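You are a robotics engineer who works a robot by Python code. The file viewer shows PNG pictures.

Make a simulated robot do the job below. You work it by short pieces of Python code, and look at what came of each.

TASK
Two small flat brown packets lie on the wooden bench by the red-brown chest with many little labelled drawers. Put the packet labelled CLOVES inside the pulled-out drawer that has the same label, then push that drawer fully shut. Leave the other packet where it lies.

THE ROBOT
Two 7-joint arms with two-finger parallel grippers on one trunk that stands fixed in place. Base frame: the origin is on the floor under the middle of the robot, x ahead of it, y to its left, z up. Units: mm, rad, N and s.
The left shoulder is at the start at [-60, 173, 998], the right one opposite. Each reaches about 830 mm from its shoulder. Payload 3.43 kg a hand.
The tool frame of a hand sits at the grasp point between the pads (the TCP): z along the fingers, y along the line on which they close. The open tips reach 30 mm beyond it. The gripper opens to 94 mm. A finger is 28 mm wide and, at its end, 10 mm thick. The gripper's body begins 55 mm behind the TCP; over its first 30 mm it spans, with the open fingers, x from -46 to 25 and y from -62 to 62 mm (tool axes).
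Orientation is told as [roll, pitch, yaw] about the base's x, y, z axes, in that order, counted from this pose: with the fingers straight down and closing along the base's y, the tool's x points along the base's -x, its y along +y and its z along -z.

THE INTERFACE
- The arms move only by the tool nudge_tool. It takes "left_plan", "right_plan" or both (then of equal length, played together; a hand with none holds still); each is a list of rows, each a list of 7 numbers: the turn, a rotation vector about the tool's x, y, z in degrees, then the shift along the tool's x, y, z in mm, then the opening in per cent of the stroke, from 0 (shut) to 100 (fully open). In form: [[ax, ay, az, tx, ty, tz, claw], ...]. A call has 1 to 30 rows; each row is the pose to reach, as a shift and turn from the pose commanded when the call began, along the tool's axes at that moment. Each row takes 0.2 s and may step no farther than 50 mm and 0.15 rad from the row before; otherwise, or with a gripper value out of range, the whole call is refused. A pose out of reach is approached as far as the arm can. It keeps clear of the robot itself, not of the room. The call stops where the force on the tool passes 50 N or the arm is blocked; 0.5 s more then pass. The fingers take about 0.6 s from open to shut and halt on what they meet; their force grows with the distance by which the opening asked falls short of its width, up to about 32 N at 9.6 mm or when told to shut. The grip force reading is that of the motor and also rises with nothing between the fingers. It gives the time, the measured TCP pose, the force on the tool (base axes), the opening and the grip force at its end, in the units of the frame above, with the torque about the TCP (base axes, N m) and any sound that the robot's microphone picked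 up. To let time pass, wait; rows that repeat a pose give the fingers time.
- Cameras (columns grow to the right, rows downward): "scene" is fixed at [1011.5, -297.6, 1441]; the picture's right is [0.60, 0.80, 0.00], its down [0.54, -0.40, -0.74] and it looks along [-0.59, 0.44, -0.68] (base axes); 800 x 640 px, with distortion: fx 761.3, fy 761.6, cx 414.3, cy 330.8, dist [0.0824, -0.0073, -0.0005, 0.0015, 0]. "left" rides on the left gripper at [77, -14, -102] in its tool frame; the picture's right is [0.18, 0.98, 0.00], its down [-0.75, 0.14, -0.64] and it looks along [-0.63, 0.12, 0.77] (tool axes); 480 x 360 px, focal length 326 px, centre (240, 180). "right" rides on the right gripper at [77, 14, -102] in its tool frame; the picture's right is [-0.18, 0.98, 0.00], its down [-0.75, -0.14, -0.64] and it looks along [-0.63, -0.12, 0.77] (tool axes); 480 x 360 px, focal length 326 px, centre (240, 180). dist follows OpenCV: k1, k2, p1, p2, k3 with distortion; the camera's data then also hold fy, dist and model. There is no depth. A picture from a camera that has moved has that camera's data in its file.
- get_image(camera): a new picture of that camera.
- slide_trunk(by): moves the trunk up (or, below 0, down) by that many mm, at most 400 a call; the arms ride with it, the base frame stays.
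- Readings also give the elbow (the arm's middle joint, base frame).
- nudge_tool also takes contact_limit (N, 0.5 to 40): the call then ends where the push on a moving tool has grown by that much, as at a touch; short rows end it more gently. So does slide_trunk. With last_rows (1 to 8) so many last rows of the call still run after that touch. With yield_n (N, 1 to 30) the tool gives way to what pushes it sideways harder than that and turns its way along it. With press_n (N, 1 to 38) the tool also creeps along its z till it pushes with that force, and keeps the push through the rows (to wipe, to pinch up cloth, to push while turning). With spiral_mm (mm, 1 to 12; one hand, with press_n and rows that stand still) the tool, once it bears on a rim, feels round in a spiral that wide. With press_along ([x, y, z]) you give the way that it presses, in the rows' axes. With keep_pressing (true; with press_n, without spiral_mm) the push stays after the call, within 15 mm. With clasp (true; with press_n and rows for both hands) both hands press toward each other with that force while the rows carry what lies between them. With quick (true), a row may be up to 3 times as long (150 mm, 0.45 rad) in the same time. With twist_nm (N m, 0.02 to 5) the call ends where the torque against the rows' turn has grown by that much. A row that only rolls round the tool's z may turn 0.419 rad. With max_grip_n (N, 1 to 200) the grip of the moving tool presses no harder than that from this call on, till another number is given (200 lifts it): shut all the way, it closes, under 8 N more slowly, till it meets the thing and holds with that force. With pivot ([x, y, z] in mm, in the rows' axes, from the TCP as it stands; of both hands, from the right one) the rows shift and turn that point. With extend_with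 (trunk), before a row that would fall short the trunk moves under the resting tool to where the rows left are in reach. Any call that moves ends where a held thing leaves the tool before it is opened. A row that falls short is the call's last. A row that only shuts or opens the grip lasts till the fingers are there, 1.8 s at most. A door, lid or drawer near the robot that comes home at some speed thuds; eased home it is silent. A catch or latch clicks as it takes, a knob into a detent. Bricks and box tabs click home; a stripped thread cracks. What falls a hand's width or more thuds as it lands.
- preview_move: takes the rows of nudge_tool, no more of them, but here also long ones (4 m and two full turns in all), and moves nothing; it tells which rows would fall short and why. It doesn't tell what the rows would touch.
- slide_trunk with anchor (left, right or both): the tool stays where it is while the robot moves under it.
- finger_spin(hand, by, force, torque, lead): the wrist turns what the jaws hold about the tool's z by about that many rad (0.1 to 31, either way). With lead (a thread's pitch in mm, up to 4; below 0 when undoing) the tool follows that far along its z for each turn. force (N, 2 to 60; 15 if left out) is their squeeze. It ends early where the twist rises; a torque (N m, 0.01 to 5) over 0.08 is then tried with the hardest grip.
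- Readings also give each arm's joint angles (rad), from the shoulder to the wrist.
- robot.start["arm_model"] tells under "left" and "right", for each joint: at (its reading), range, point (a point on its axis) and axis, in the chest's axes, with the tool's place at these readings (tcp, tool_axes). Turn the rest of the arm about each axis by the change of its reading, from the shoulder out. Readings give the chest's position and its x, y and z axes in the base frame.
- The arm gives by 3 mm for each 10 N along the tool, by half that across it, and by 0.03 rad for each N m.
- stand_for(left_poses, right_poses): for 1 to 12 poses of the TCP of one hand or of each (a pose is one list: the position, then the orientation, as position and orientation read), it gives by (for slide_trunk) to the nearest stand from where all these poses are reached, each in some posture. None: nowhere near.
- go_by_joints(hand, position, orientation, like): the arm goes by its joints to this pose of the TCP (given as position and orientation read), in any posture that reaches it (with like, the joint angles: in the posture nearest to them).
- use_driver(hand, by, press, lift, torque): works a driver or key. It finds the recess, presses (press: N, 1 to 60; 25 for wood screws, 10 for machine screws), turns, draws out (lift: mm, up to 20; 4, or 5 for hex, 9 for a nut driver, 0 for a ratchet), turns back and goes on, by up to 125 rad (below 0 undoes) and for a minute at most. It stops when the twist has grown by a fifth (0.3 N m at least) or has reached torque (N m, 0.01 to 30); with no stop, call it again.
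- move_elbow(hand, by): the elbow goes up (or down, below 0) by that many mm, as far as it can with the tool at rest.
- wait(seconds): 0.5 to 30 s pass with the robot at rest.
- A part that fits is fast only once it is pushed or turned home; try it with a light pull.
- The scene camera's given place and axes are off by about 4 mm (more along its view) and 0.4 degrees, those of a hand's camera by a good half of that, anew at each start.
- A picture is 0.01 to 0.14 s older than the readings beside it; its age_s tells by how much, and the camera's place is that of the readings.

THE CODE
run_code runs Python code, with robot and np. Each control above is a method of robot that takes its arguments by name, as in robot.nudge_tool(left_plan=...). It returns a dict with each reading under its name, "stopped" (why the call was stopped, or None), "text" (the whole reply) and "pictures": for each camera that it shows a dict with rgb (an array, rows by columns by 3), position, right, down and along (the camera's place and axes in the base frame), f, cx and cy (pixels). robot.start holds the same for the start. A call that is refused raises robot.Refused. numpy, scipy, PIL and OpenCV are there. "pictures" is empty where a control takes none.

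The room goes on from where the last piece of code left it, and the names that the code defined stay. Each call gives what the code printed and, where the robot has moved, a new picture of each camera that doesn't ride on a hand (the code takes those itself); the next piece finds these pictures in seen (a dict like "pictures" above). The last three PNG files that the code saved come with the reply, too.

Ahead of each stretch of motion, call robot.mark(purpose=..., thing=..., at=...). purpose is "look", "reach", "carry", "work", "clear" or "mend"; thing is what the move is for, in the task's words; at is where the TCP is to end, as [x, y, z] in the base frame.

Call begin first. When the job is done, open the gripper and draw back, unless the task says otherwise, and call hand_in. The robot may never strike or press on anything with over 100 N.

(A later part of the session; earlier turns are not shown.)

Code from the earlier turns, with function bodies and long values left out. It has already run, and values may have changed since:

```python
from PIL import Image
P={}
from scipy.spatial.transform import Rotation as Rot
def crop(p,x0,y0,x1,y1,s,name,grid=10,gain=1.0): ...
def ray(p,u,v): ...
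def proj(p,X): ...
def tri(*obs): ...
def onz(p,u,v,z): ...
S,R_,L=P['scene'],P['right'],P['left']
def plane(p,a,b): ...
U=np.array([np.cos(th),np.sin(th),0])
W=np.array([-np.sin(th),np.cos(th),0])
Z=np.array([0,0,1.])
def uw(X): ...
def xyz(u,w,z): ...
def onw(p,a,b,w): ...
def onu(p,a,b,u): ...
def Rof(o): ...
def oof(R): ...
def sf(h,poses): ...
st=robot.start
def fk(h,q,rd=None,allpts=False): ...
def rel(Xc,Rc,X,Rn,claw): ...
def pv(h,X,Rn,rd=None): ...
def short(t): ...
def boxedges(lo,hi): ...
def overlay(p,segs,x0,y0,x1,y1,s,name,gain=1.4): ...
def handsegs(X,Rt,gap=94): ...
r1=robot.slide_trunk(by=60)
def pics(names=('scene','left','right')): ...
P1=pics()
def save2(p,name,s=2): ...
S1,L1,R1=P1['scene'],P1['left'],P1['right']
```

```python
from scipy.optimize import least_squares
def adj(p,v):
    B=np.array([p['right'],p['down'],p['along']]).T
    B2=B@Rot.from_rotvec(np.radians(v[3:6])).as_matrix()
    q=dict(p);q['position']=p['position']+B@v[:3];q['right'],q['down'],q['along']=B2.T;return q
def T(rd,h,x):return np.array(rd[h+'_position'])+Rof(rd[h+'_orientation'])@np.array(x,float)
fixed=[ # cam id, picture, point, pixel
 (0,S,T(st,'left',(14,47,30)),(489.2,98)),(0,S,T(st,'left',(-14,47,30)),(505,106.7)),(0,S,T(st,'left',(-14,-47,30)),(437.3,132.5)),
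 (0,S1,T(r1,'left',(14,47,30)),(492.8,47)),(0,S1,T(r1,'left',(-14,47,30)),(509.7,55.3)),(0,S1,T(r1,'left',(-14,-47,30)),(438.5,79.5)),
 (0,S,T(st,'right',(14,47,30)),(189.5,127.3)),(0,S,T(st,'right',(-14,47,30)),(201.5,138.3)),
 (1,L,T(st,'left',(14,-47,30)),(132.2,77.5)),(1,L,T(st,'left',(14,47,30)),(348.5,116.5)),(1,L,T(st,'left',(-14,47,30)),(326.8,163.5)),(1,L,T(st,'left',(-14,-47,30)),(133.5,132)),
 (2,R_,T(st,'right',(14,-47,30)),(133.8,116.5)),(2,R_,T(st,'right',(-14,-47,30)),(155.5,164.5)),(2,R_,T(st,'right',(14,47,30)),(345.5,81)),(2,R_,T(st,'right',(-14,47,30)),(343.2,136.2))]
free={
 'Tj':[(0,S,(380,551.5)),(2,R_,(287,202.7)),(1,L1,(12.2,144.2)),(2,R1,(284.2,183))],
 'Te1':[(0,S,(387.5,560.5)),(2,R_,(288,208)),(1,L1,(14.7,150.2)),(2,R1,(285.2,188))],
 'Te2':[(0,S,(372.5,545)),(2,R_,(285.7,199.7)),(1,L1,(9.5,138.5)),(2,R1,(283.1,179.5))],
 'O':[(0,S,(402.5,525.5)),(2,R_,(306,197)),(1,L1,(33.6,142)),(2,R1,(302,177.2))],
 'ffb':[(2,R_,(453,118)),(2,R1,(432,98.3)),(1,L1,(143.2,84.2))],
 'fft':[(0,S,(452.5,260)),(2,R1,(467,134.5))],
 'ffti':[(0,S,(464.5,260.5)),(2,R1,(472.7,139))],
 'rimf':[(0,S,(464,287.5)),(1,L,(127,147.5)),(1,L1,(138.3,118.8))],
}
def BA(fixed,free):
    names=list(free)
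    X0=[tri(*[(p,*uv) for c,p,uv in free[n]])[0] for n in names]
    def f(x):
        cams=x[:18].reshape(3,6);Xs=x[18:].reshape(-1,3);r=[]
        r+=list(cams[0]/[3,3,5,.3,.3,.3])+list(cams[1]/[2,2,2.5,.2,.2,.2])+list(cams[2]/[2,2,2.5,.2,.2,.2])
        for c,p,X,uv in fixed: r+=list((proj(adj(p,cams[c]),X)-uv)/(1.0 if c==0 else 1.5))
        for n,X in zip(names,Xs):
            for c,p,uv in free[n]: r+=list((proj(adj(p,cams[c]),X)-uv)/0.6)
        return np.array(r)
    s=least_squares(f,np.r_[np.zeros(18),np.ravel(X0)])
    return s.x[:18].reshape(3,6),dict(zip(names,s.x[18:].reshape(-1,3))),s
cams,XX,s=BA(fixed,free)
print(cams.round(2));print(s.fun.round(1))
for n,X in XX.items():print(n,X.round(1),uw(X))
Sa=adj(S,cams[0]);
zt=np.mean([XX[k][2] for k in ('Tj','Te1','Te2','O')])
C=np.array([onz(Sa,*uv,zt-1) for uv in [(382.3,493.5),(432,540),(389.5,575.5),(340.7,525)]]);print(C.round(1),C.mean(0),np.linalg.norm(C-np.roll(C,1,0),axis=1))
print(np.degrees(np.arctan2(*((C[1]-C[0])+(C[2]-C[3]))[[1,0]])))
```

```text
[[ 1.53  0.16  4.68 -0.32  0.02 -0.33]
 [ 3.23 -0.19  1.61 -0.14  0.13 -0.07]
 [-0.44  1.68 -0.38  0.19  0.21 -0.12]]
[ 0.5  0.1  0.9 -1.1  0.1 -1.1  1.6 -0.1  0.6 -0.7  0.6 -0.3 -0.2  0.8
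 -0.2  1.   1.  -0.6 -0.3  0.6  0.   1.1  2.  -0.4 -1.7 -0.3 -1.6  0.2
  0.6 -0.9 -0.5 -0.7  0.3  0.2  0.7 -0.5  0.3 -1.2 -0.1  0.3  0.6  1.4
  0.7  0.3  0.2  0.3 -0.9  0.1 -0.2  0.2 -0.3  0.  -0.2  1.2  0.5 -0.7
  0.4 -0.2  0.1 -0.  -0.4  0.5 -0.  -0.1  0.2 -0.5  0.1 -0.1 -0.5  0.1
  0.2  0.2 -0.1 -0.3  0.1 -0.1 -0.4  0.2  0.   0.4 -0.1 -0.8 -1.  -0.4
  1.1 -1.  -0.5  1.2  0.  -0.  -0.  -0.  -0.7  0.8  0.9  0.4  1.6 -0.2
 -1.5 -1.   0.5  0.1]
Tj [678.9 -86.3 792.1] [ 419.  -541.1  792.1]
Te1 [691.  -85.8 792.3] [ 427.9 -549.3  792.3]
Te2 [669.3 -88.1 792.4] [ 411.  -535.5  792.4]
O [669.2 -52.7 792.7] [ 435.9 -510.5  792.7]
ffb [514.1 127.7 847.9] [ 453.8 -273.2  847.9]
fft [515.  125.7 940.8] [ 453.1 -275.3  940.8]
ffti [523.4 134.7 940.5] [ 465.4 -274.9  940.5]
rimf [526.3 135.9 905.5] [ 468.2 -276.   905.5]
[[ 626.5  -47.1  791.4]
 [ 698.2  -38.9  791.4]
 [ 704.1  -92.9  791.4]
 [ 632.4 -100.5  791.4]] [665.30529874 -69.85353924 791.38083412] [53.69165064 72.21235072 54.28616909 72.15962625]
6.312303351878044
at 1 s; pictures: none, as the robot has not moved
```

```python
La1=adj(L1,cams[1]);Ra1=adj(R1,cams[2])
zr=905.5
for k,uv in {'far rim f':(464,288),'far rim b':(621,301),'near rim f':(452,363),'near rim b':(624,380.5)}.items(): print(k,uw(onz(Sa,*uv,zr)))
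print('L near rim',uw(onz(La1,111.5,198.5,zr)),uw(onz(La1,134,216.5,zr)))
print('near floor L',uw(onw(La1,125,171,-389)),uw(onw(La1,183,222,-389)))
for k,uv in {'far floor f':(466,327),'far floor b':(622,341)}.items(): print(k,uw(onw(Sa,*uv,-281)))
print('front top near',uw(onz(Sa,439.5,338,940.6)),uw(onz(Sa,452,338,940.6)))
for k,uv in {'knob':(426,343),'knob tip':(420.5,343),'knob base':(439,344),'k above tip':(599.5,276),'k above base':(627,277),'k2 tip':(623,171),'k2 base':(654,173),'k below tip':(568,429)}.items(): print(k,uw(onw(Sa,*uv,-335)))
print('col2 knobs',uw(tri((La1,271,212),(Sa,604,195))[0]),tri((La1,271,212),(Sa,604,195))[1],uw(tri((La1,264,151),(Sa,585,277))[0]))
def boxpts(lo,hi,step=5):
    ax=[np.linspace(a,b,max(2,int(np.ceil((b-a)/step))+1)) for a,b in zip(lo,hi)]
    G=np.stack(np.meshgrid(*ax,indexing='ij'),-1).reshape(-1,3)
    m=np.any((G==lo)|(G==hi),axis=1);return G[m]
def ball(c,r,n=200):
    i=np.arange(n)+.5;ph=np.arccos(1-2*i/n);t=np.pi*(1+5**.5)*i
    return np.array(c)+r*np.c_[np.cos(t)*np.sin(ph),np.sin(t)*np.sin(ph),np.cos(ph)]
def handpts(gap,h='left'):
    g=gap/2;s=-1 if h=='left' else 1
    return {'fing':np.vstack([boxpts((-14,g,5),(14,g+10,30)),boxpts((-14,-g-10,5),(14,-g,30)),boxpts((-15,g,-65),(15,g+16,5)),boxpts((-15,-g-16,-65),(15,-g,5))]),
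     'body':np.vstack([boxpts((-25,-50,-75),(25,50,-55)),boxpts((-46,-18,-105),(-25,18,-55)),boxpts((-30,-52,-120),(30,52,-75))]),
     'cam':np.vstack([ball((85,s*15,-110),33),boxpts((25,-35,-125),(70,35,-88))]),
     'wrist':np.vstack([ball((0,0,-150),48),ball((0,0,-205),60)])}
ENV={'farwall':((465,-282,848),(640,-275,906)),'nearwall':((465,-395,848),(640,-388,906)),'front':((453,-398,848),(466,-273,942)),'inner':((465,-394,848),(472,-276,906)),
 'knob':((428,-347,860),(453,-323,884)),'floor':((465,-394,846),(640,-276,853)),'chest':((623,-410,730),(900,140,1500)),'bench':((-400,-1000,740),(575,-434,777))}
for i,w in enumerate((-335,-201,-67,67)):
    for z in (760,872,984,1096,1208):
        if (i,z)!=(0,872): ENV[f'k{i}_{z}']=((597,w-13,z-13),(625,w+13,z+13))
M=np.array([U,W,Z])
def clear(X,Rt,gap,h='left',skip=(),n=3,hp=None):
    out=[]
    for k,p in (hp or handpts(gap,h)).items():
        Q=(p@Rt.T+X)@M.T
        for e,(lo,hi) in ENV.items():
            if e in skip: continue
            d=np.linalg.norm(np.maximum(np.maximum(np.array(lo)-Q,Q-np.array(hi)),0),axis=1).min();out.append((round(float(d),1),k,e))
    return sorted(out)[:n]
def Rty(t,yaw):return Rof([0,-np.radians(t),np.radians(yaw)])
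hp=handpts(68)
for t in (28,32):
  for yaw in (-45,-35,-25,-15):
    d=np.radians(38-t);z=853+32*np.cos(d)+52*np.sin(d)
    best=max(((clear(xyz(u,w,z),Rty(t,yaw),68,skip=('floor',),hp=hp),u,w) for u in range(525,560,5) for w in (-325,-330)),key=lambda a:a[0][0][0])
    print(t,yaw,round(z),best)
```

```text
far rim f [ 467.3 -277.4  905.5]
far rim b [ 634.9 -274.   905.5]
near rim f [ 467.2 -394.2  905.5]
near rim b [ 632.  -392.5  905.5]
L near rim [ 533.4 -392.8  905.5] [ 574.7 -393.4  905.5]
near floor L [ 533.6 -389.   849.3] [ 663.  -389.   851.1]
far floor f [ 472.6 -281.   851.6]
far floor b [ 645.1 -281.   854.6]
front top near [ 454.3 -397.6  940.6] [ 466.  -395.8  940.6]
knob [ 433.8 -335.   871.8]
knob tip [ 427.8 -335.   871. ]
knob base [ 447.8 -335.   872.4]
k above tip [ 597.8 -335.   983.5]
k above base [ 622.7 -335.   985.3]
k2 tip [ 597.8 -335.  1096.4]
k2 base [ 623.  -335.  1096.5]
k below tip [ 599.7 -335.   759.6]
col2 knobs [ 604.8 -194.5  983.2] [1.4, 1.4] [ 603.3 -195.6  872.1]
28 -45 894 ([(8.0, 'fing', 'inner'), (11.0, 'wrist', 'k1_1096'), (14.0, 'body', 'front')], 530, -325)
28 -35 894 ([(12.1, 'body', 'k0_984'), (12.6, 'body', 'front'), (14.2, 'fing', 'farwall')], 540, -330)
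28 -25 894 ([(7.9, 'fing', 'farwall'), (9.8, 'body', 'front'), (17.2, 'fing', 'front')], 545, -330)
28 -15 894 ([(2.9, 'fing', 'farwall'), (3.6, 'body', 'front'), (4.8, 'cam', 'front')], 540, -330)
32 -45 890 ([(8.0, 'fing', 'inner'), (11.1, 'wrist', 'k1_1096'), (12.6, 'body', 'front')], 530, -325)
32 -35 890 ([(10.4, 'fing', 'farwall'), (11.0, 'body', 'front'), (13.9, 'fing', 'inner')], 540, -330)
32 -25 890 ([(4.4, 'fing', 'farwall'), (6.9, 'body', 'front'), (15.9, 'fing', 'front')], 545, -330)
32 -15 890 ([(0.5, 'fing', 'farwall'), (5.1, 'body', 'front'), (9.3, 'cam', 'front')], 550, -330)
at 1 s; pictures: none, as the robot has not moved
```

```python
from scipy.interpolate import CubicSpline, PchipInterpolator
def cur(rd,h):return np.array(rd[h+'_position'],float),Rof(rd[h+'_orientation'])
def path(X0,R0_,c0,wps,n,ease=(1,1)):
    Xs=[X0]+[np.array(w[0],float) for w in wps]
    rv=[np.zeros(3)]+[Rot.from_matrix(R0_.T@w[1]).as_rotvec() for w in wps]
    cs=[c0]+[w[2] for w in wps]
    d=[max(np.linalg.norm(Xs[i+1]-Xs[i]),330*np.linalg.norm(rv[i+1]-rv[i]),1e-3) for i in range(len(wps))]
    s=np.r_[0,np.cumsum(d)];s/=s[-1]
    fX=CubicSpline(s,Xs,bc_type='natural');fR=CubicSpline(s,rv,bc_type='natural');fc=PchipInterpolator(s,cs)
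    tt=(np.arange(n)+.5)/n;v=np.ones(n)
    if ease[0]: v=v*np.minimum(1,np.sin(np.pi/2*np.minimum(1,tt/0.3)))
    if ease[1]: v=v*np.minimum(1,np.sin(np.pi/2*np.minimum(1,(1-tt)/0.35)))
    ss=np.cumsum(v)/v.sum()
    poses=[(fX(a),R0_@Rot.from_rotvec(fR(a)).as_matrix(),float(np.clip(fc(a),0,100))) for a in ss]
    rows=[[float(x) for x in rel(X0,R0_,*p)] for p in poses]
    pp=[(X0,R0_,c0)]+poses
    print('max step',max(np.linalg.norm(a[0]-b[0]) for a,b in zip(pp,pp[1:])).round(1),max(Rot.from_matrix(a[1].T@b[1]).magnitude() for a,b in zip(pp,pp[1:])).round(3))
    return rows,poses
def campic(h,X,Rt):
    p0=P[h];X0,R0_=cur(st,h);q=dict(p0);Dm=Rt@R0_.T
    q['position']=X+Dm@(p0['position']-X0)
    for k in ('right','down','along'):q[k]=Dm@p0[k]
    return q
PK=np.array([665.3,-69.9,792.4]);pyaw=6.3
lab=xyz(453,-335,912)
for Mx,t,yw in [((480,95,1030),22,3),((490,70,1020),25,4),((505,50,1005),28,5),((520,30,995),30,5)]:
    q=campic('left',np.array(Mx,float),Rty(t,yw));print(Mx,'label',proj(q,lab).round(),proj(q,xyz(453,-305,912)).round(),proj(q,xyz(453,-365,912)).round(),'packet',proj(q,PK).round(),clear(np.array(Mx,float),Rty(t,yw),90))
ax=np.array([np.cos(np.radians(pyaw)),np.sin(np.radians(pyaw)),0])
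tg=37
G=PK-ax*15;G[2]=777+2+30*np.cos(np.radians(tg))+14*np.sin(np.radians(tg));RG=Rty(tg,pyaw)
print(G,np.linalg.norm(G-205*RG[:,2]-[-22,172.8,1061.8]),pv('left',G,RG,r1),clear(G,RG,80,n=5))
```

```text
(480, 95, 1030) label [218.  79.] [252.  64.] [187.  92.] packet [81. 41.] [(66.3, 'fing', 'front'), (102.2, 'fing', 'farwall'), (102.5, 'fing', 'inner')]
(490, 70, 1020) label [252.  77.] [291.  63.] [218.  90.] packet [96. 29.] [(52.2, 'fing', 'front'), (89.5, 'fing', 'farwall'), (89.7, 'fing', 'inner')]
(505, 50, 1005) label [286.  78.] [331.  65.] [247.  90.] packet [107.  15.] [(38.2, 'fing', 'front'), (75.1, 'fing', 'farwall'), (75.1, 'fing', 'inner')]
(520, 30, 995) label [327.  79.] [379.  65.] [282.  90.] packet [124.   6.] [(32.0, 'fing', 'front'), (68.0, 'fing', 'inner'), (72.2, 'fing', 'farwall')]
[650.39058567 -71.54601467 811.38447563] 613.4005826581248 every row is in reach [(2.0, 'fing', 'bench'), (38.3, 'cam', 'bench'), (59.1, 'fing', 'front'), (63.1, 'body', 'front'), (63.3, 'body', 'bench')]
at 1 s; pictures: scene
```

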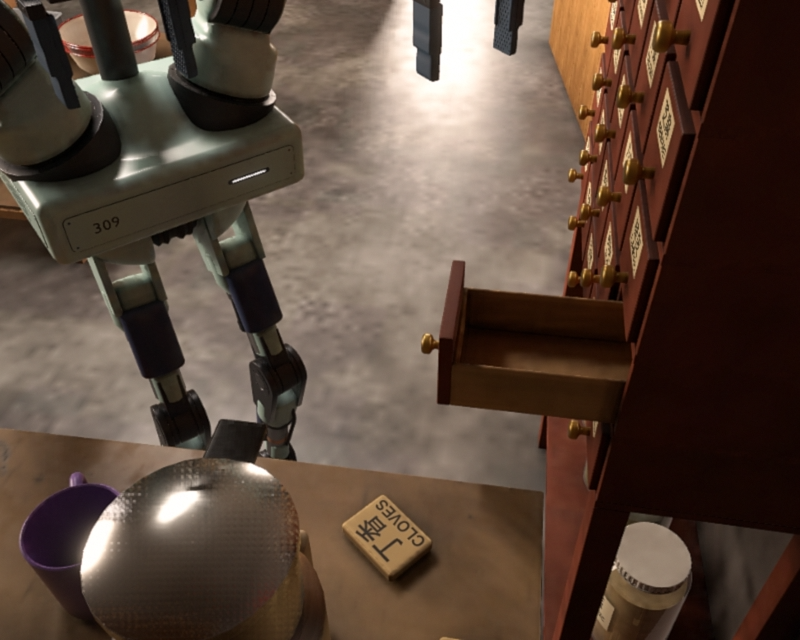

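```python
Xl,Rl=cur(r1,'left');Xr,Rr=cur(r1,'right')
lrows,lp=path(Xl,Rl,100,[((478,65,1018),Rty(22,4),92)],9)
rrows,rp=path(Xr,Rr,100,[((345,-235,1110),Rty(35,28),100)],9)
print(min(clear(*p[:2],94)[0] for p in lp))
t=robot.preview_move(left_plan=lrows,right_plan=rrows)['text'];print(t)
if 'every row' in t:
    robot.mark(purpose='reach',thing='packet labelled CLOVES',at=G.round().tolist())
    r2=robot.nudge_tool(left_plan=lrows,right_plan=rrows);print(r2['text'])
    P2=pics();save2(P2['left'],'a.png');save2(P2['right'],'b.png')
```

```text
Traceback (most recent call last):
  File "code20", line 3, in <module>
    lrows,lp=path(Xl,Rl,100,[((478,65,1018),Rty(22,4),92)],9)
             ~~~~^^^^^^^^^^^^^^^^^^^^^^^^^^^^^^^^^^^^^^^^^^^^
  File "code19", line 18, in path
    print('max step',max(np.linalg.norm(a[0]-b[0]) for a,b in zip(pp,pp[1:])).round(1),max(Rot.from_matrix(a[1].T@b[1]).magnitude() for a,b in zip(pp,pp[1:])).round(3))
                                                                                       ^^^^^^^^^^^^^^^^^^^^^^^^^^^^^^^^^^^^^^^^^^^^^^^^^^^^^^^^^^^^^^^^^^^^^^^^^^^^^
AttributeError: 'float' object has no attribute 'round'
at 1 s; pictures: none, as the robot has not moved
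```

```python
def path(X0,R0_,c0,wps,n,ease=(1,1)):
    Xs=[X0]+[np.array(w[0],float) for w in wps]
    rv=[np.zeros(3)]+[Rot.from_matrix(R0_.T@w[1]).as_rotvec() for w in wps]
    cs=[c0]+[w[2] for w in wps]
    d=[max(np.linalg.norm(Xs[i+1]-Xs[i]),330*np.linalg.norm(rv[i+1]-rv[i]),1e-3) for i in range(len(wps))]
    s=np.r_[0,np.cumsum(d)];s/=s[-1]
    fX=CubicSpline(s,Xs,bc_type='natural');fR=CubicSpline(s,rv,bc_type='natural');fc=PchipInterpolator(s,cs)
    tt=(np.arange(n)+.5)/n;v=np.ones(n)
    if ease[0]: v=v*np.sin(np.pi/2*np.minimum(1,tt/0.3))
    if ease[1]: v=v*np.sin(np.pi/2*np.minimum(1,(1-tt)/0.35))
    ss=np.cumsum(v)/v.sum()
    poses=[(fX(a),R0_@Rot.from_rotvec(fR(a)).as_matrix(),float(np.clip(fc(a),0,100))) for a in ss]
    rows=[[float(x) for x in rel(X0,R0_,*p)] for p in poses]
    pp=[(X0,R0_,c0)]+poses
    print('max step %.1f mm %.3f rad'%(max(np.linalg.norm(a[0]-b[0]) for a,b in zip(pp,pp[1:])),max(Rot.from_matrix(a[1].T@b[1]).magnitude() for a,b in zip(pp,pp[1:]))))
    return rows,poses
Xl,Rl=cur(r1,'left');Xr,Rr=cur(r1,'right')
lrows,lp=path(Xl,Rl,100,[((478,65,1018),Rty(22,4),92)],9)
rrows,rp=path(Xr,Rr,100,[((345,-235,1110),Rty(35,28),100)],9)
print(min(clear(*p[:2],94)[0] for p in lp))
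t=robot.preview_move(left_plan=lrows,right_plan=rrows)['text'];print(t)
if 'every row' in t:
    robot.mark(purpose='reach',thing='packet labelled CLOVES',at=G.round().tolist())
    r2=robot.nudge_tool(left_plan=lrows,right_plan=rrows);print(r2['text'])
    P2=pics();save2(P2['left'],'a.png');save2(P2['right'],'b.png')
```

```text
max step 29.2 mm 0.057 rad
max step 19.6 mm 0.112 rad
(55.4, 'fing', 'front')
every row is in reach
time: 4.0
left_position: [480.7, 64.7, 1020.4]
left_orientation: [0.005, -0.386, 0.066]
left_force: [0.3, 0.0, -0.6]
left_moment: [0.03, -0.02, -0.04]
left_finger_gap: 87.1
left_gripper_force: 0.0
left_joint angles: [-0.454, 0.483, -0.086, 1.705, -0.691, 0.763, 0.834]
left_elbow: [163.9, 193.1, 1327.8]
right_position: [348.0, -234.3, 1111.5]
right_orientation: [-0.005, -0.61, 0.487]
right_force: [0.1, 0.1, -1.3]
right_moment: [-0.02, 0.01, -0.02]
right_finger_gap: 94.2
right_gripper_force: 0.1
right_joint angles: [-0.283, -0.262, -0.321, 2.14, -0.12, 0.656, -0.585]
right_elbow: [-45.8, -305.9, 1355.4]
left joints allow a turn about the tool's z of: [4.014, -3.491]
right joints allow a turn about the tool's z of: [4.712, -3.316]
trunk travel left (down, up): [-335.0, 0.0]
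chest position: [-49.2, -0.3, 1062.5]
chest axes: [[0.9977, 0.0, -0.0677], [0.0, 1.0, 0.0], [0.0677, 0.0, 0.9977]]
at 4 s; pictures: scene, a.png, b.png
```

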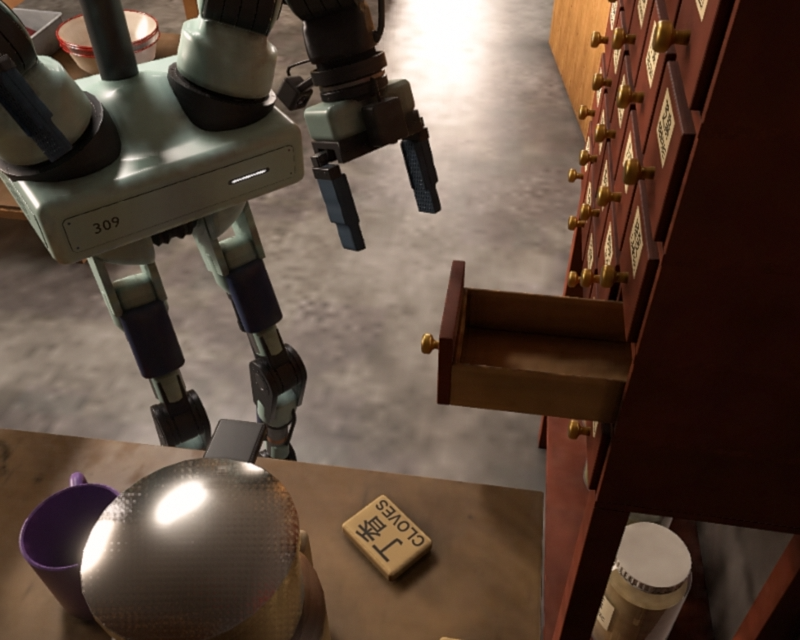

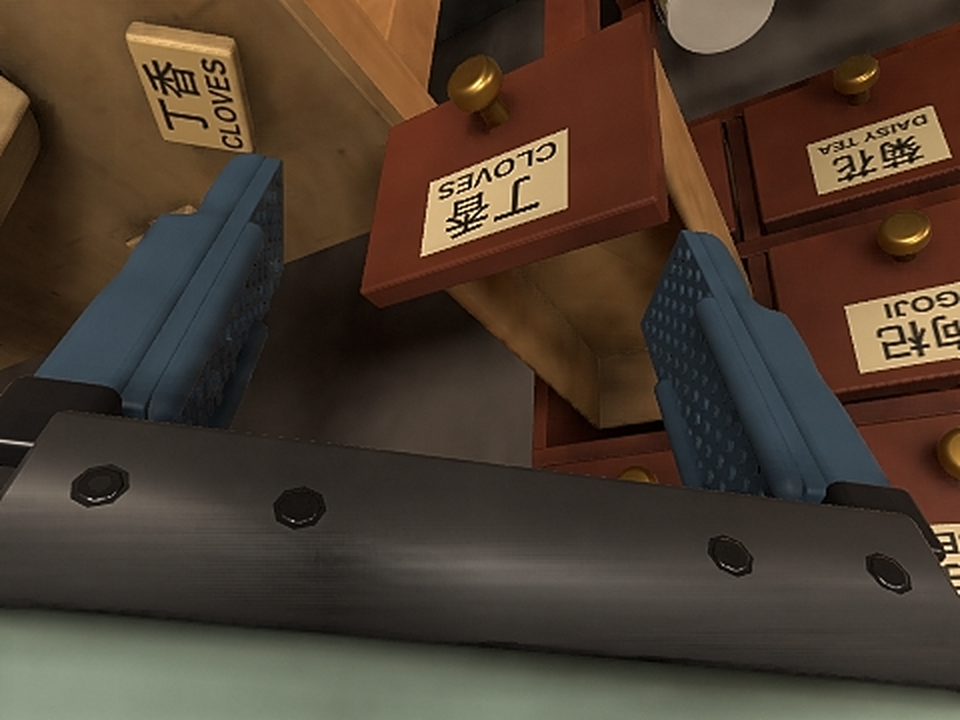

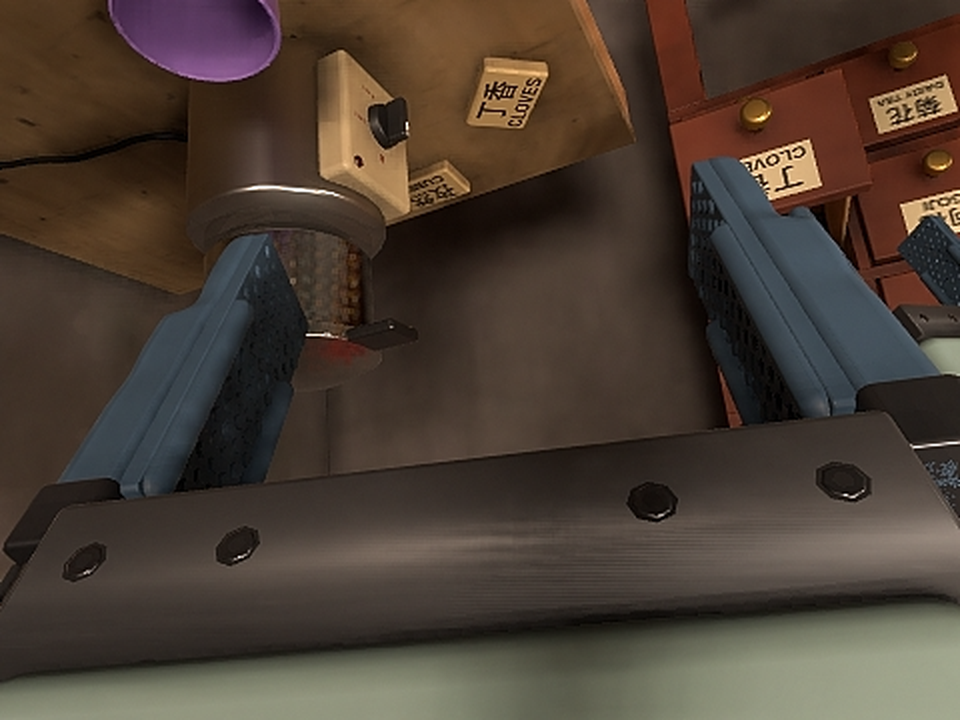

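```python
S2,L2,R2=P2['scene'],P2['left'],P2['right']
crop(L2,55,5,135,85,12,'a.png',10,1.2)
crop(L2,170,0,350,170,6,'b.png',10,1.4)
crop(R2,220,20,290,90,12,'c.png',10,1.2)
```

```text
at 4 s; pictures: a.png, b.png, c.png
```

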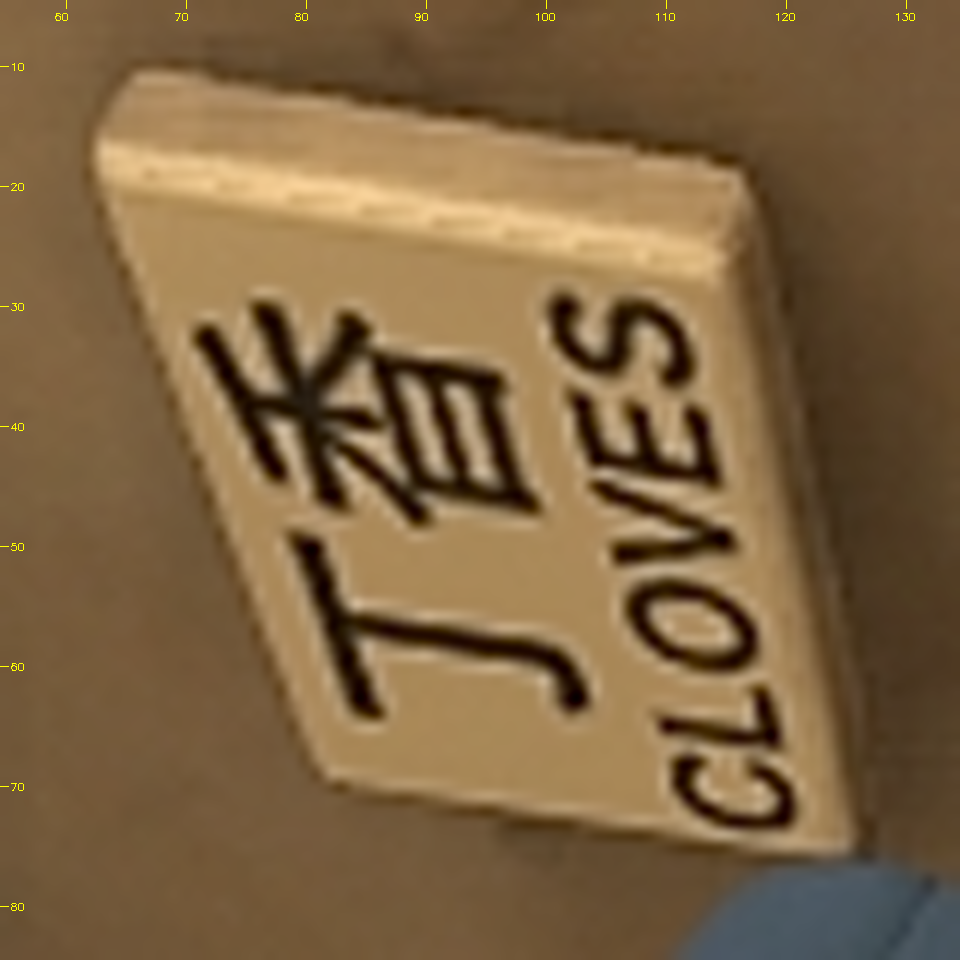

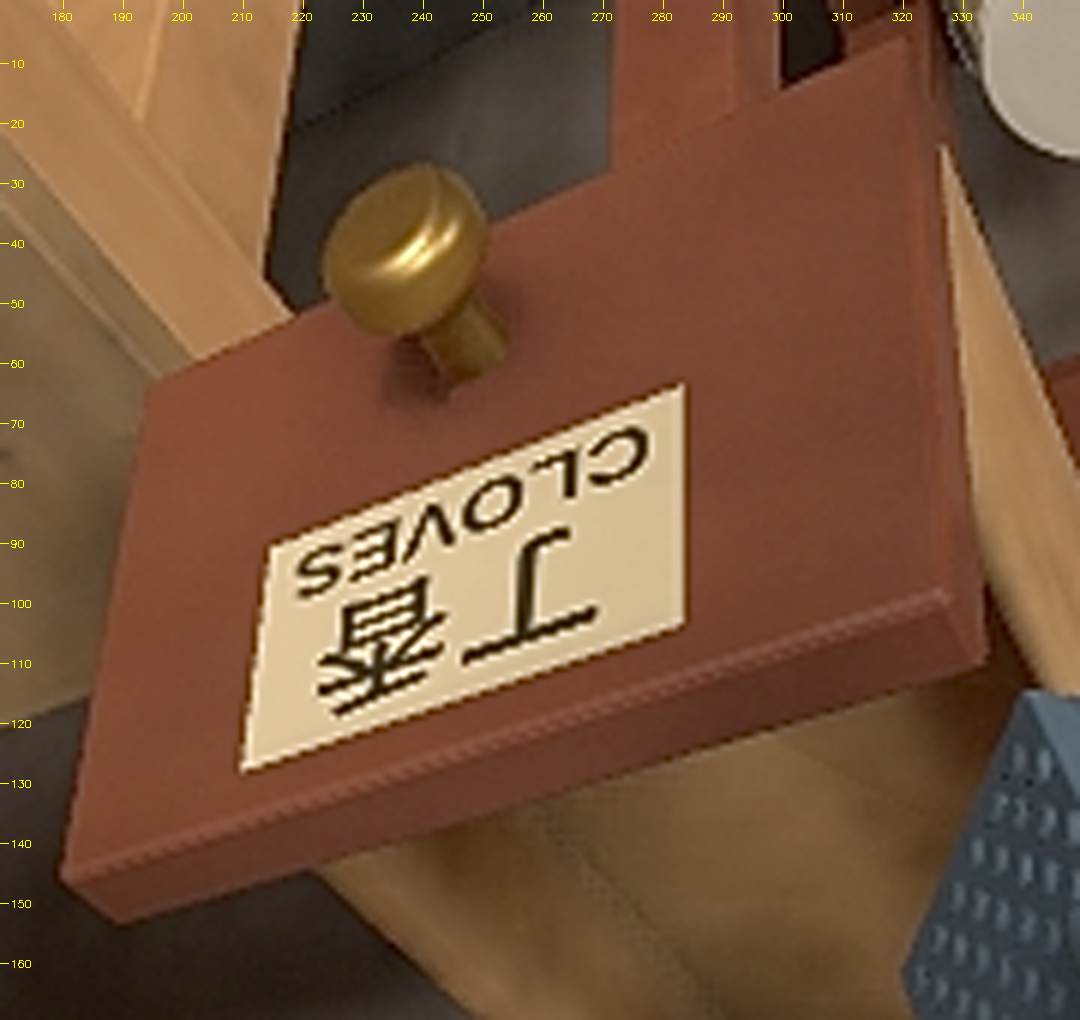

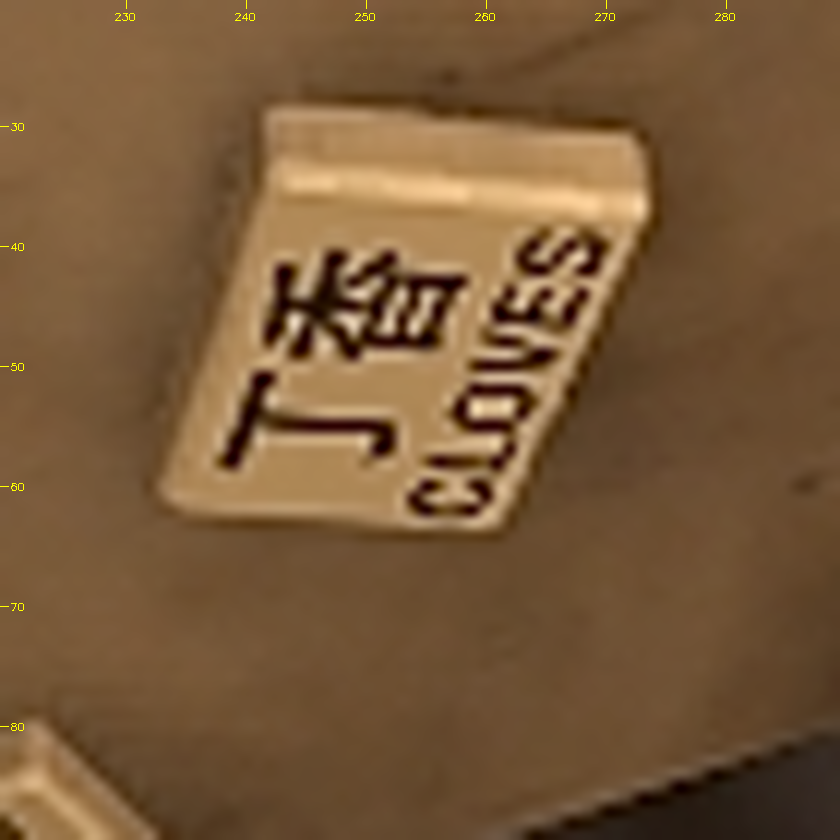

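```python
Sa2=adj(S2,cams[0]);Xl,Rl=cur(r2,'left')
segs=handsegs(Xl,Rl,87)+[(Xl+Rl@a,Xl+Rl@b,(255,0,255)) for a,b in boxedges((65,-36,-125),(100,8,-90))]
overlay(Sa2,segs,255,0,455,260,4,'a.png',1.8)
crop(R2,130,130,230,200,9,'b.png',10,1.8)
```

```text
at 4 s; pictures: a.png, b.png
```

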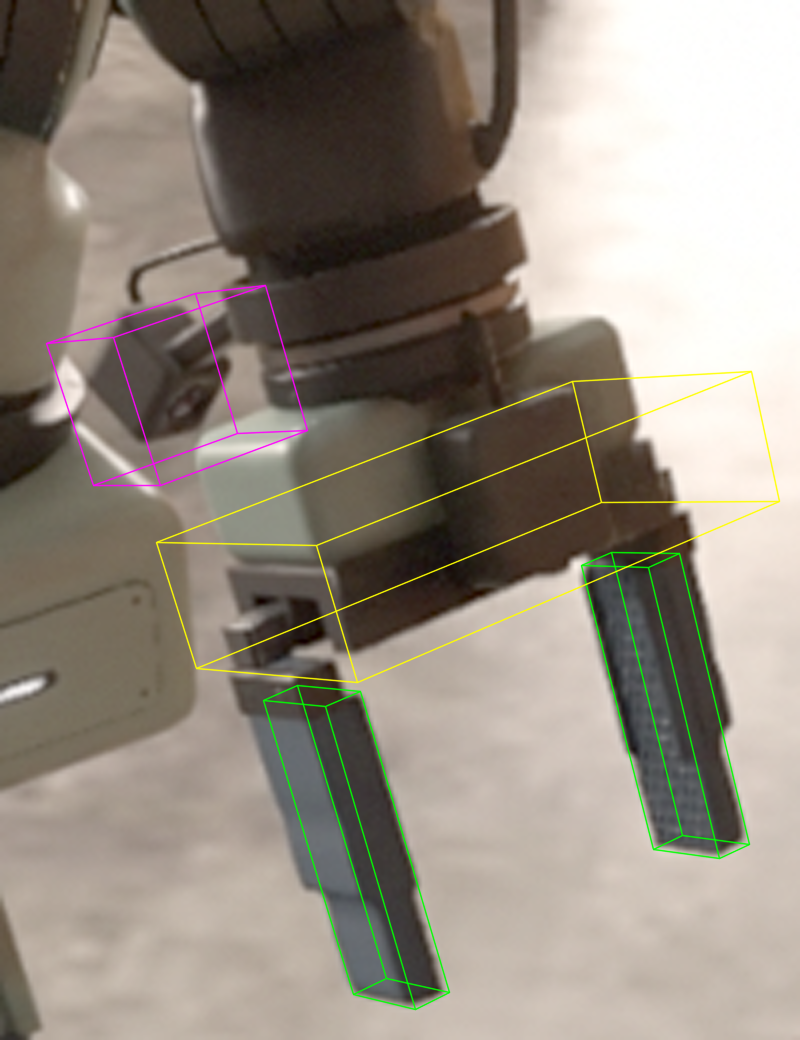

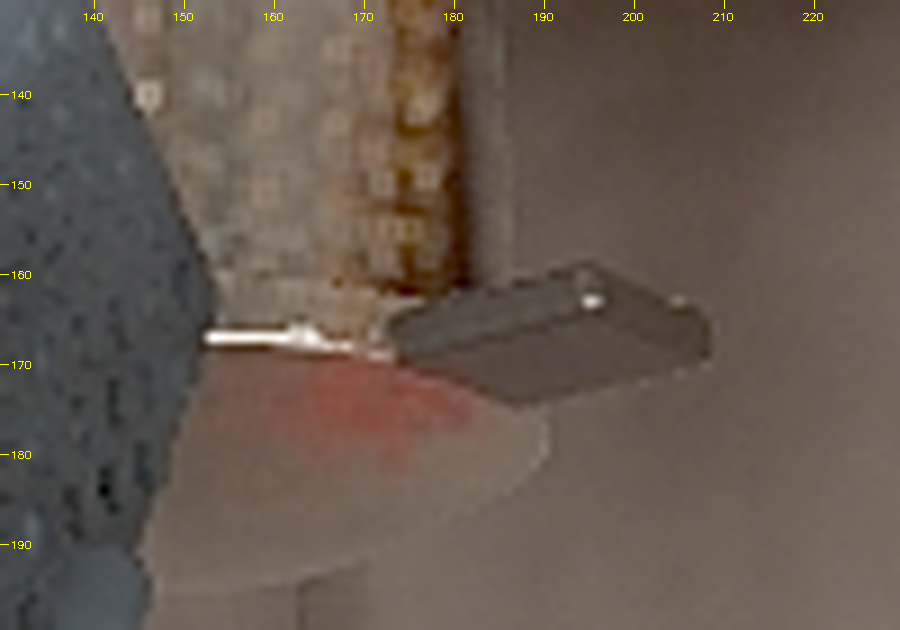

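```python
free['Tj']+=[(1,L2,(82.7,56.3)),(2,R2,(240.2,54.2))]
free['Te1']+=[(1,L2,(85.3,63.8)),(2,R2,(238.5,58.2))]
free['Te2']+=[(1,L2,(79.8,49.3)),(2,R2,(241.5,50.8))]
free['O']+=[(1,L2,(112.2,56.6)),(2,R2,(260.5,53.2))]
free['ffb']+=[(1,L2,(320.5,5))]
free['fft']+=[(1,L2,(327,98))]
free['ffti']+=[(1,L2,(334,109.5))]
free['fnt']=[(0,S,(439.5,338)),(1,L2,(179.5,145.5))]
free['fnti']=[(0,S,(452,338)),(1,L2,(189.5,153.5))]
free['fnb']=[(0,S,(437.5,402.5)),(1,L2,(194,63))]
free['knob']=[(0,S,(426,343)),(1,L2,(237.2,41.3))]
cams,XX,s=BA(fixed,free)
print(cams.round(2));print(np.abs(s.fun).max(),s.fun.std())
for n,X in XX.items():print(n,X.round(1),uw(X))
Sa=adj(S,cams[0]);La2=adj(L2,cams[1]);Ra2=adj(R2,cams[2])
zt=np.mean([XX[k][2] for k in ('Tj','Te1','Te2','O')])
C=np.array([onz(Sa,*uv,zt-1) for uv in [(382.3,493.5),(432,540),(389.5,575.5),(340.7,525)]]);print(zt,C.round(1),C.mean(0))
print('tab',tri((Sa,221,419),(Ra2,195,163)),tri((Sa,266,424),(Ra2,208.5,166)))
# bottom edge of the packet's near end
for z in (776,778,780,782): print(z,onz(La2,90,14,z).round(1),onz(Ra2,257,29.3,z).round(1),'top edge',onz(La2,88,21,zt-1).round(1),onz(Ra2,257,35.3,zt-1).round(1))
print('bench marks',tri((Sa,470,517),(Ra2,286.5,59.8)))
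```

```text
[[ 1.24  0.63  5.75 -0.27  0.04 -0.33]
 [ 3.1  -0.01  2.02 -0.1   0.13  0.03]
 [-0.44  1.76 -0.89  0.24  0.24 -0.32]]
2.0427819873668227 0.6856600270276366
Tj [678.5 -86.  792.2] [ 419.  -540.6  792.2]
Te1 [690.4 -85.4 792.1] [ 427.8 -548.5  792.1]
Te2 [668.8 -87.6 792.5] [ 411.  -534.8  792.5]
O [668.6 -52.3 792.6] [ 435.8 -509.8  792.6]
ffb [513.2 127.8 847.2] [ 453.2 -272.5  847.2]
fft [513.7 126.7 939.4] [ 452.9 -273.6  939.4]
ffti [522.1 135.9 939.3] [ 465.3 -273.1  939.3]
rimf [526.  136.  905.5] [ 468.1 -275.8  905.5]
fnt [600.4  41.4 938.6] [ 453.8 -395.3  938.6]
fnti [608.2  50.4 939.6] [ 465.7 -394.4  939.6]
fnb [599.8  41.6 845.9] [ 453.5 -394.7  845.9]
knob [543.1  70.9 871.8] [ 434.2 -333.9  871.8]
792.3510210562227 [[ 626.   -46.8  791.4]
 [ 697.7  -38.6  791.4]
 [ 703.6  -92.6  791.4]
 [ 631.9 -100.2  791.4]] [664.77131467 -69.5431308  791.35102106]
tab (array([ 632.8, -188.2, 1010.2]), [0.1, 0.1]) (array([ 653.9, -163.9, 1006.9]), [0.6, 0.6])
776 [632.4 -75.4 776. ] [633.4 -71.4 776. ] top edge [628.6 -72.8 791.4] [629.7 -74.7 791.4]
778 [630.7 -74.6 778. ] [631.3 -72.5 778. ] top edge [628.6 -72.8 791.4] [629.7 -74.7 791.4]
780 [629.  -73.9 780. ] [629.2 -73.6 780. ] top edge [628.6 -72.8 791.4] [629.7 -74.7 791.4]
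782 [627.3 -73.1 782. ] [627.  -74.7 782. ] top edge [628.6 -72.8 791.4] [629.7 -74.7 791.4]
bench marks (array([693.3,  13.2, 778.3]), [0.0, 0.0])
at 4 s; pictures: none, as the robot has not moved
```

```python
ENV['bench']=((-400,-1000,740),(575,-434,778))
ENV['tab']=((305,-660,995),(355,-570,1015));ENV['appl']=((255,-780,778),(415,-590,1030))
PK=np.array([664.8,-69.5,792.4]);tg=35
G=PK-ax*14;G[2]=778+2+30*np.cos(np.radians(tg))+14*np.sin(np.radians(tg));RG=Rty(tg,pyaw)
print(G,np.linalg.norm(G-205*RG[:,2]-[-19.3,173,1060.5]))
Xl,Rl=cur(r2,'left')
lrows,lp=path(Xl,Rl,92,[((545,-40,955),Rty(31,6),87),(G-ax*26+Z*48,RG,85),(G,RG,85)],17)
for p in lp: print(p[0].round(1),clear(*p[:2],82,n=2))
t=robot.preview_move(left_plan=lrows)['text'];print(t)
```

```text
[650.88454662 -71.03628036 812.60463144] 615.2774976620896
max step 25.4 mm 0.029 rad
[ 482.2   61.4 1018.8] [(56.2, 'fing', 'front'), (94.0, 'fing', 'farwall')]
[ 486.7   52.  1014.3] [(53.8, 'fing', 'front'), (91.0, 'fing', 'farwall')]
[ 493.7   37.3 1007.2] [(50.6, 'fing', 'front'), (87.6, 'fing', 'inner')]
[502.8  19.3 997.9] [(47.1, 'fing', 'front'), (83.3, 'fing', 'inner')]
[5.136e+02 1.000e-01 9.869e+02] [(44.5, 'fing', 'front'), (76.5, 'fing', 'knob')]
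[525.4 -17.8 974.9] [(43.1, 'fing', 'front'), (67.6, 'fing', 'knob')]
[538.5 -33.6 961.6] [(42.6, 'fing', 'front'), (60.9, 'fing', 'knob')]
[553.  -46.8 946.9] [(41.7, 'fing', 'front'), (58.5, 'fing', 'nearwall')]
[568.7 -57.2 930.6] [(43.7, 'fing', 'front'), (56.1, 'fing', 'nearwall')]
[584.9 -65.  913. ] [(46.3, 'fing', 'front'), (59.0, 'fing', 'nearwall')]
[601.  -70.3 894.1] [(51.5, 'fing', 'front'), (57.7, 'fing', 'appl')]
[616.  -73.2 874.2] [(44.9, 'fing', 'appl'), (56.0, 'fing', 'front')]
[628.6 -73.9 854.7] [(35.5, 'fing', 'appl'), (44.1, 'fing', 'bench')]
[638.3 -73.2 837.5] [(26.9, 'fing', 'bench'), (29.2, 'fing', 'appl')]
[645.2 -72.1 824. ] [(13.4, 'fing', 'bench'), (25.1, 'fing', 'appl')]
[649.4 -71.3 815.5] [(4.9, 'fing', 'bench'), (22.6, 'fing', 'appl')]
[650.9 -71.  812.6] [(2.0, 'fing', 'bench'), (21.8, 'fing', 'appl')]
every row is in reach
at 4 s; pictures: scene
```

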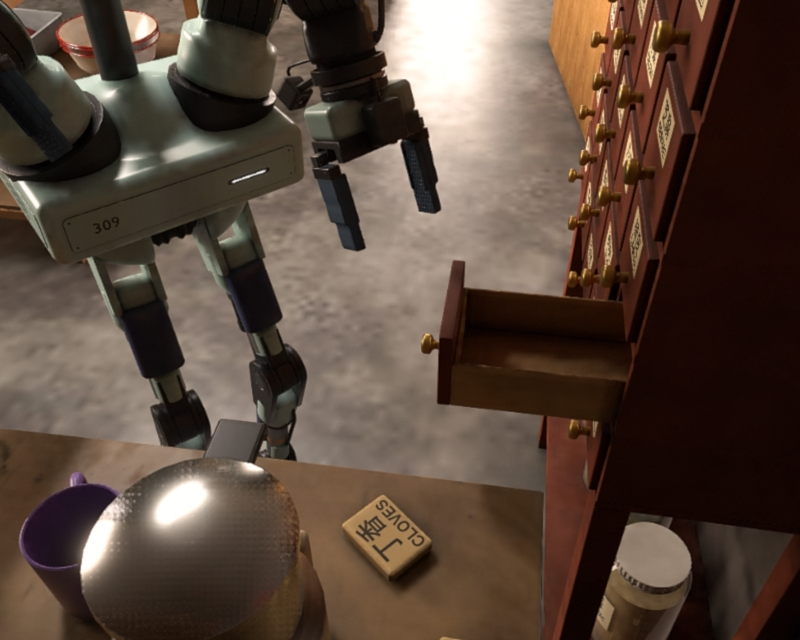

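```python
Ra1=adj(R1,cams[2])
dial,e=tri((Ra1,238,185.5),(Ra2,201,49));corner,e2=tri((Ra1,249,198),(Ra2,203,75));print(dial,uw(dial),e,corner,uw(corner),e2)
pts=np.vstack(list(handpts(80).values()))
dmin=min(np.linalg.norm(pts@p[1].T+p[0]-dial,axis=1).min() for p in lp);print(dmin)
if dmin>25:
    r3=robot.nudge_tool(left_plan=lrows);print(r3['text'])
    P3=pics();save2(P3['left'],'a.png');save2(P3['right'],'b.png');crop(P3['scene'],270,380,510,620,4,'c.png',20,1.3)
```

```text
[ 638.1 -167.6  827.2] [ 332.7 -569.7  827.2] [1.0, 1.0] [ 661.1 -155.5  848. ] [ 357.5 -577.4  848. ] [6.9, 6.9]
37.91962005362874
time: 8.0
left_position: [650.1, -71.5, 811.7]
left_orientation: [-0.009, -0.608, 0.118]
left_force: [-0.6, -0.9, 1.8]
left_moment: [0.06, 0.04, 0.01]
left_finger_gap: 79.6
left_gripper_force: 0.0
left_joint angles: [-0.419, 1.517, -0.12, 0.552, -0.771, 0.712, 0.942]
left_elbow: [280.4, 45.8, 1066.1]
right_position: [347.8, -234.2, 1111.6]
right_orientation: [-0.005, -0.61, 0.487]
right_force: [0.2, -0.5, 0.2]
right_moment: [0.02, -0.02, 0.01]
right_finger_gap: 94.2
right_gripper_force: 0.0
right_joint angles: [-0.283, -0.262, -0.319, 2.138, -0.12, 0.656, -0.585]
right_elbow: [-42.8, -307.6, 1352.4]
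left joints allow a turn about the tool's z of: [4.014, -2.269]
trunk travel left (down, up): [-335.0, 0.0]
chest position: [-49.3, -0.3, 1062.5]
chest axes: [[0.9977, 0.0, -0.0675], [0.0, 1.0, 0.0001], [0.0675, -0.0001, 0.9977]]
at 8 s; pictures: scene, a.png, b.png, c.png
```

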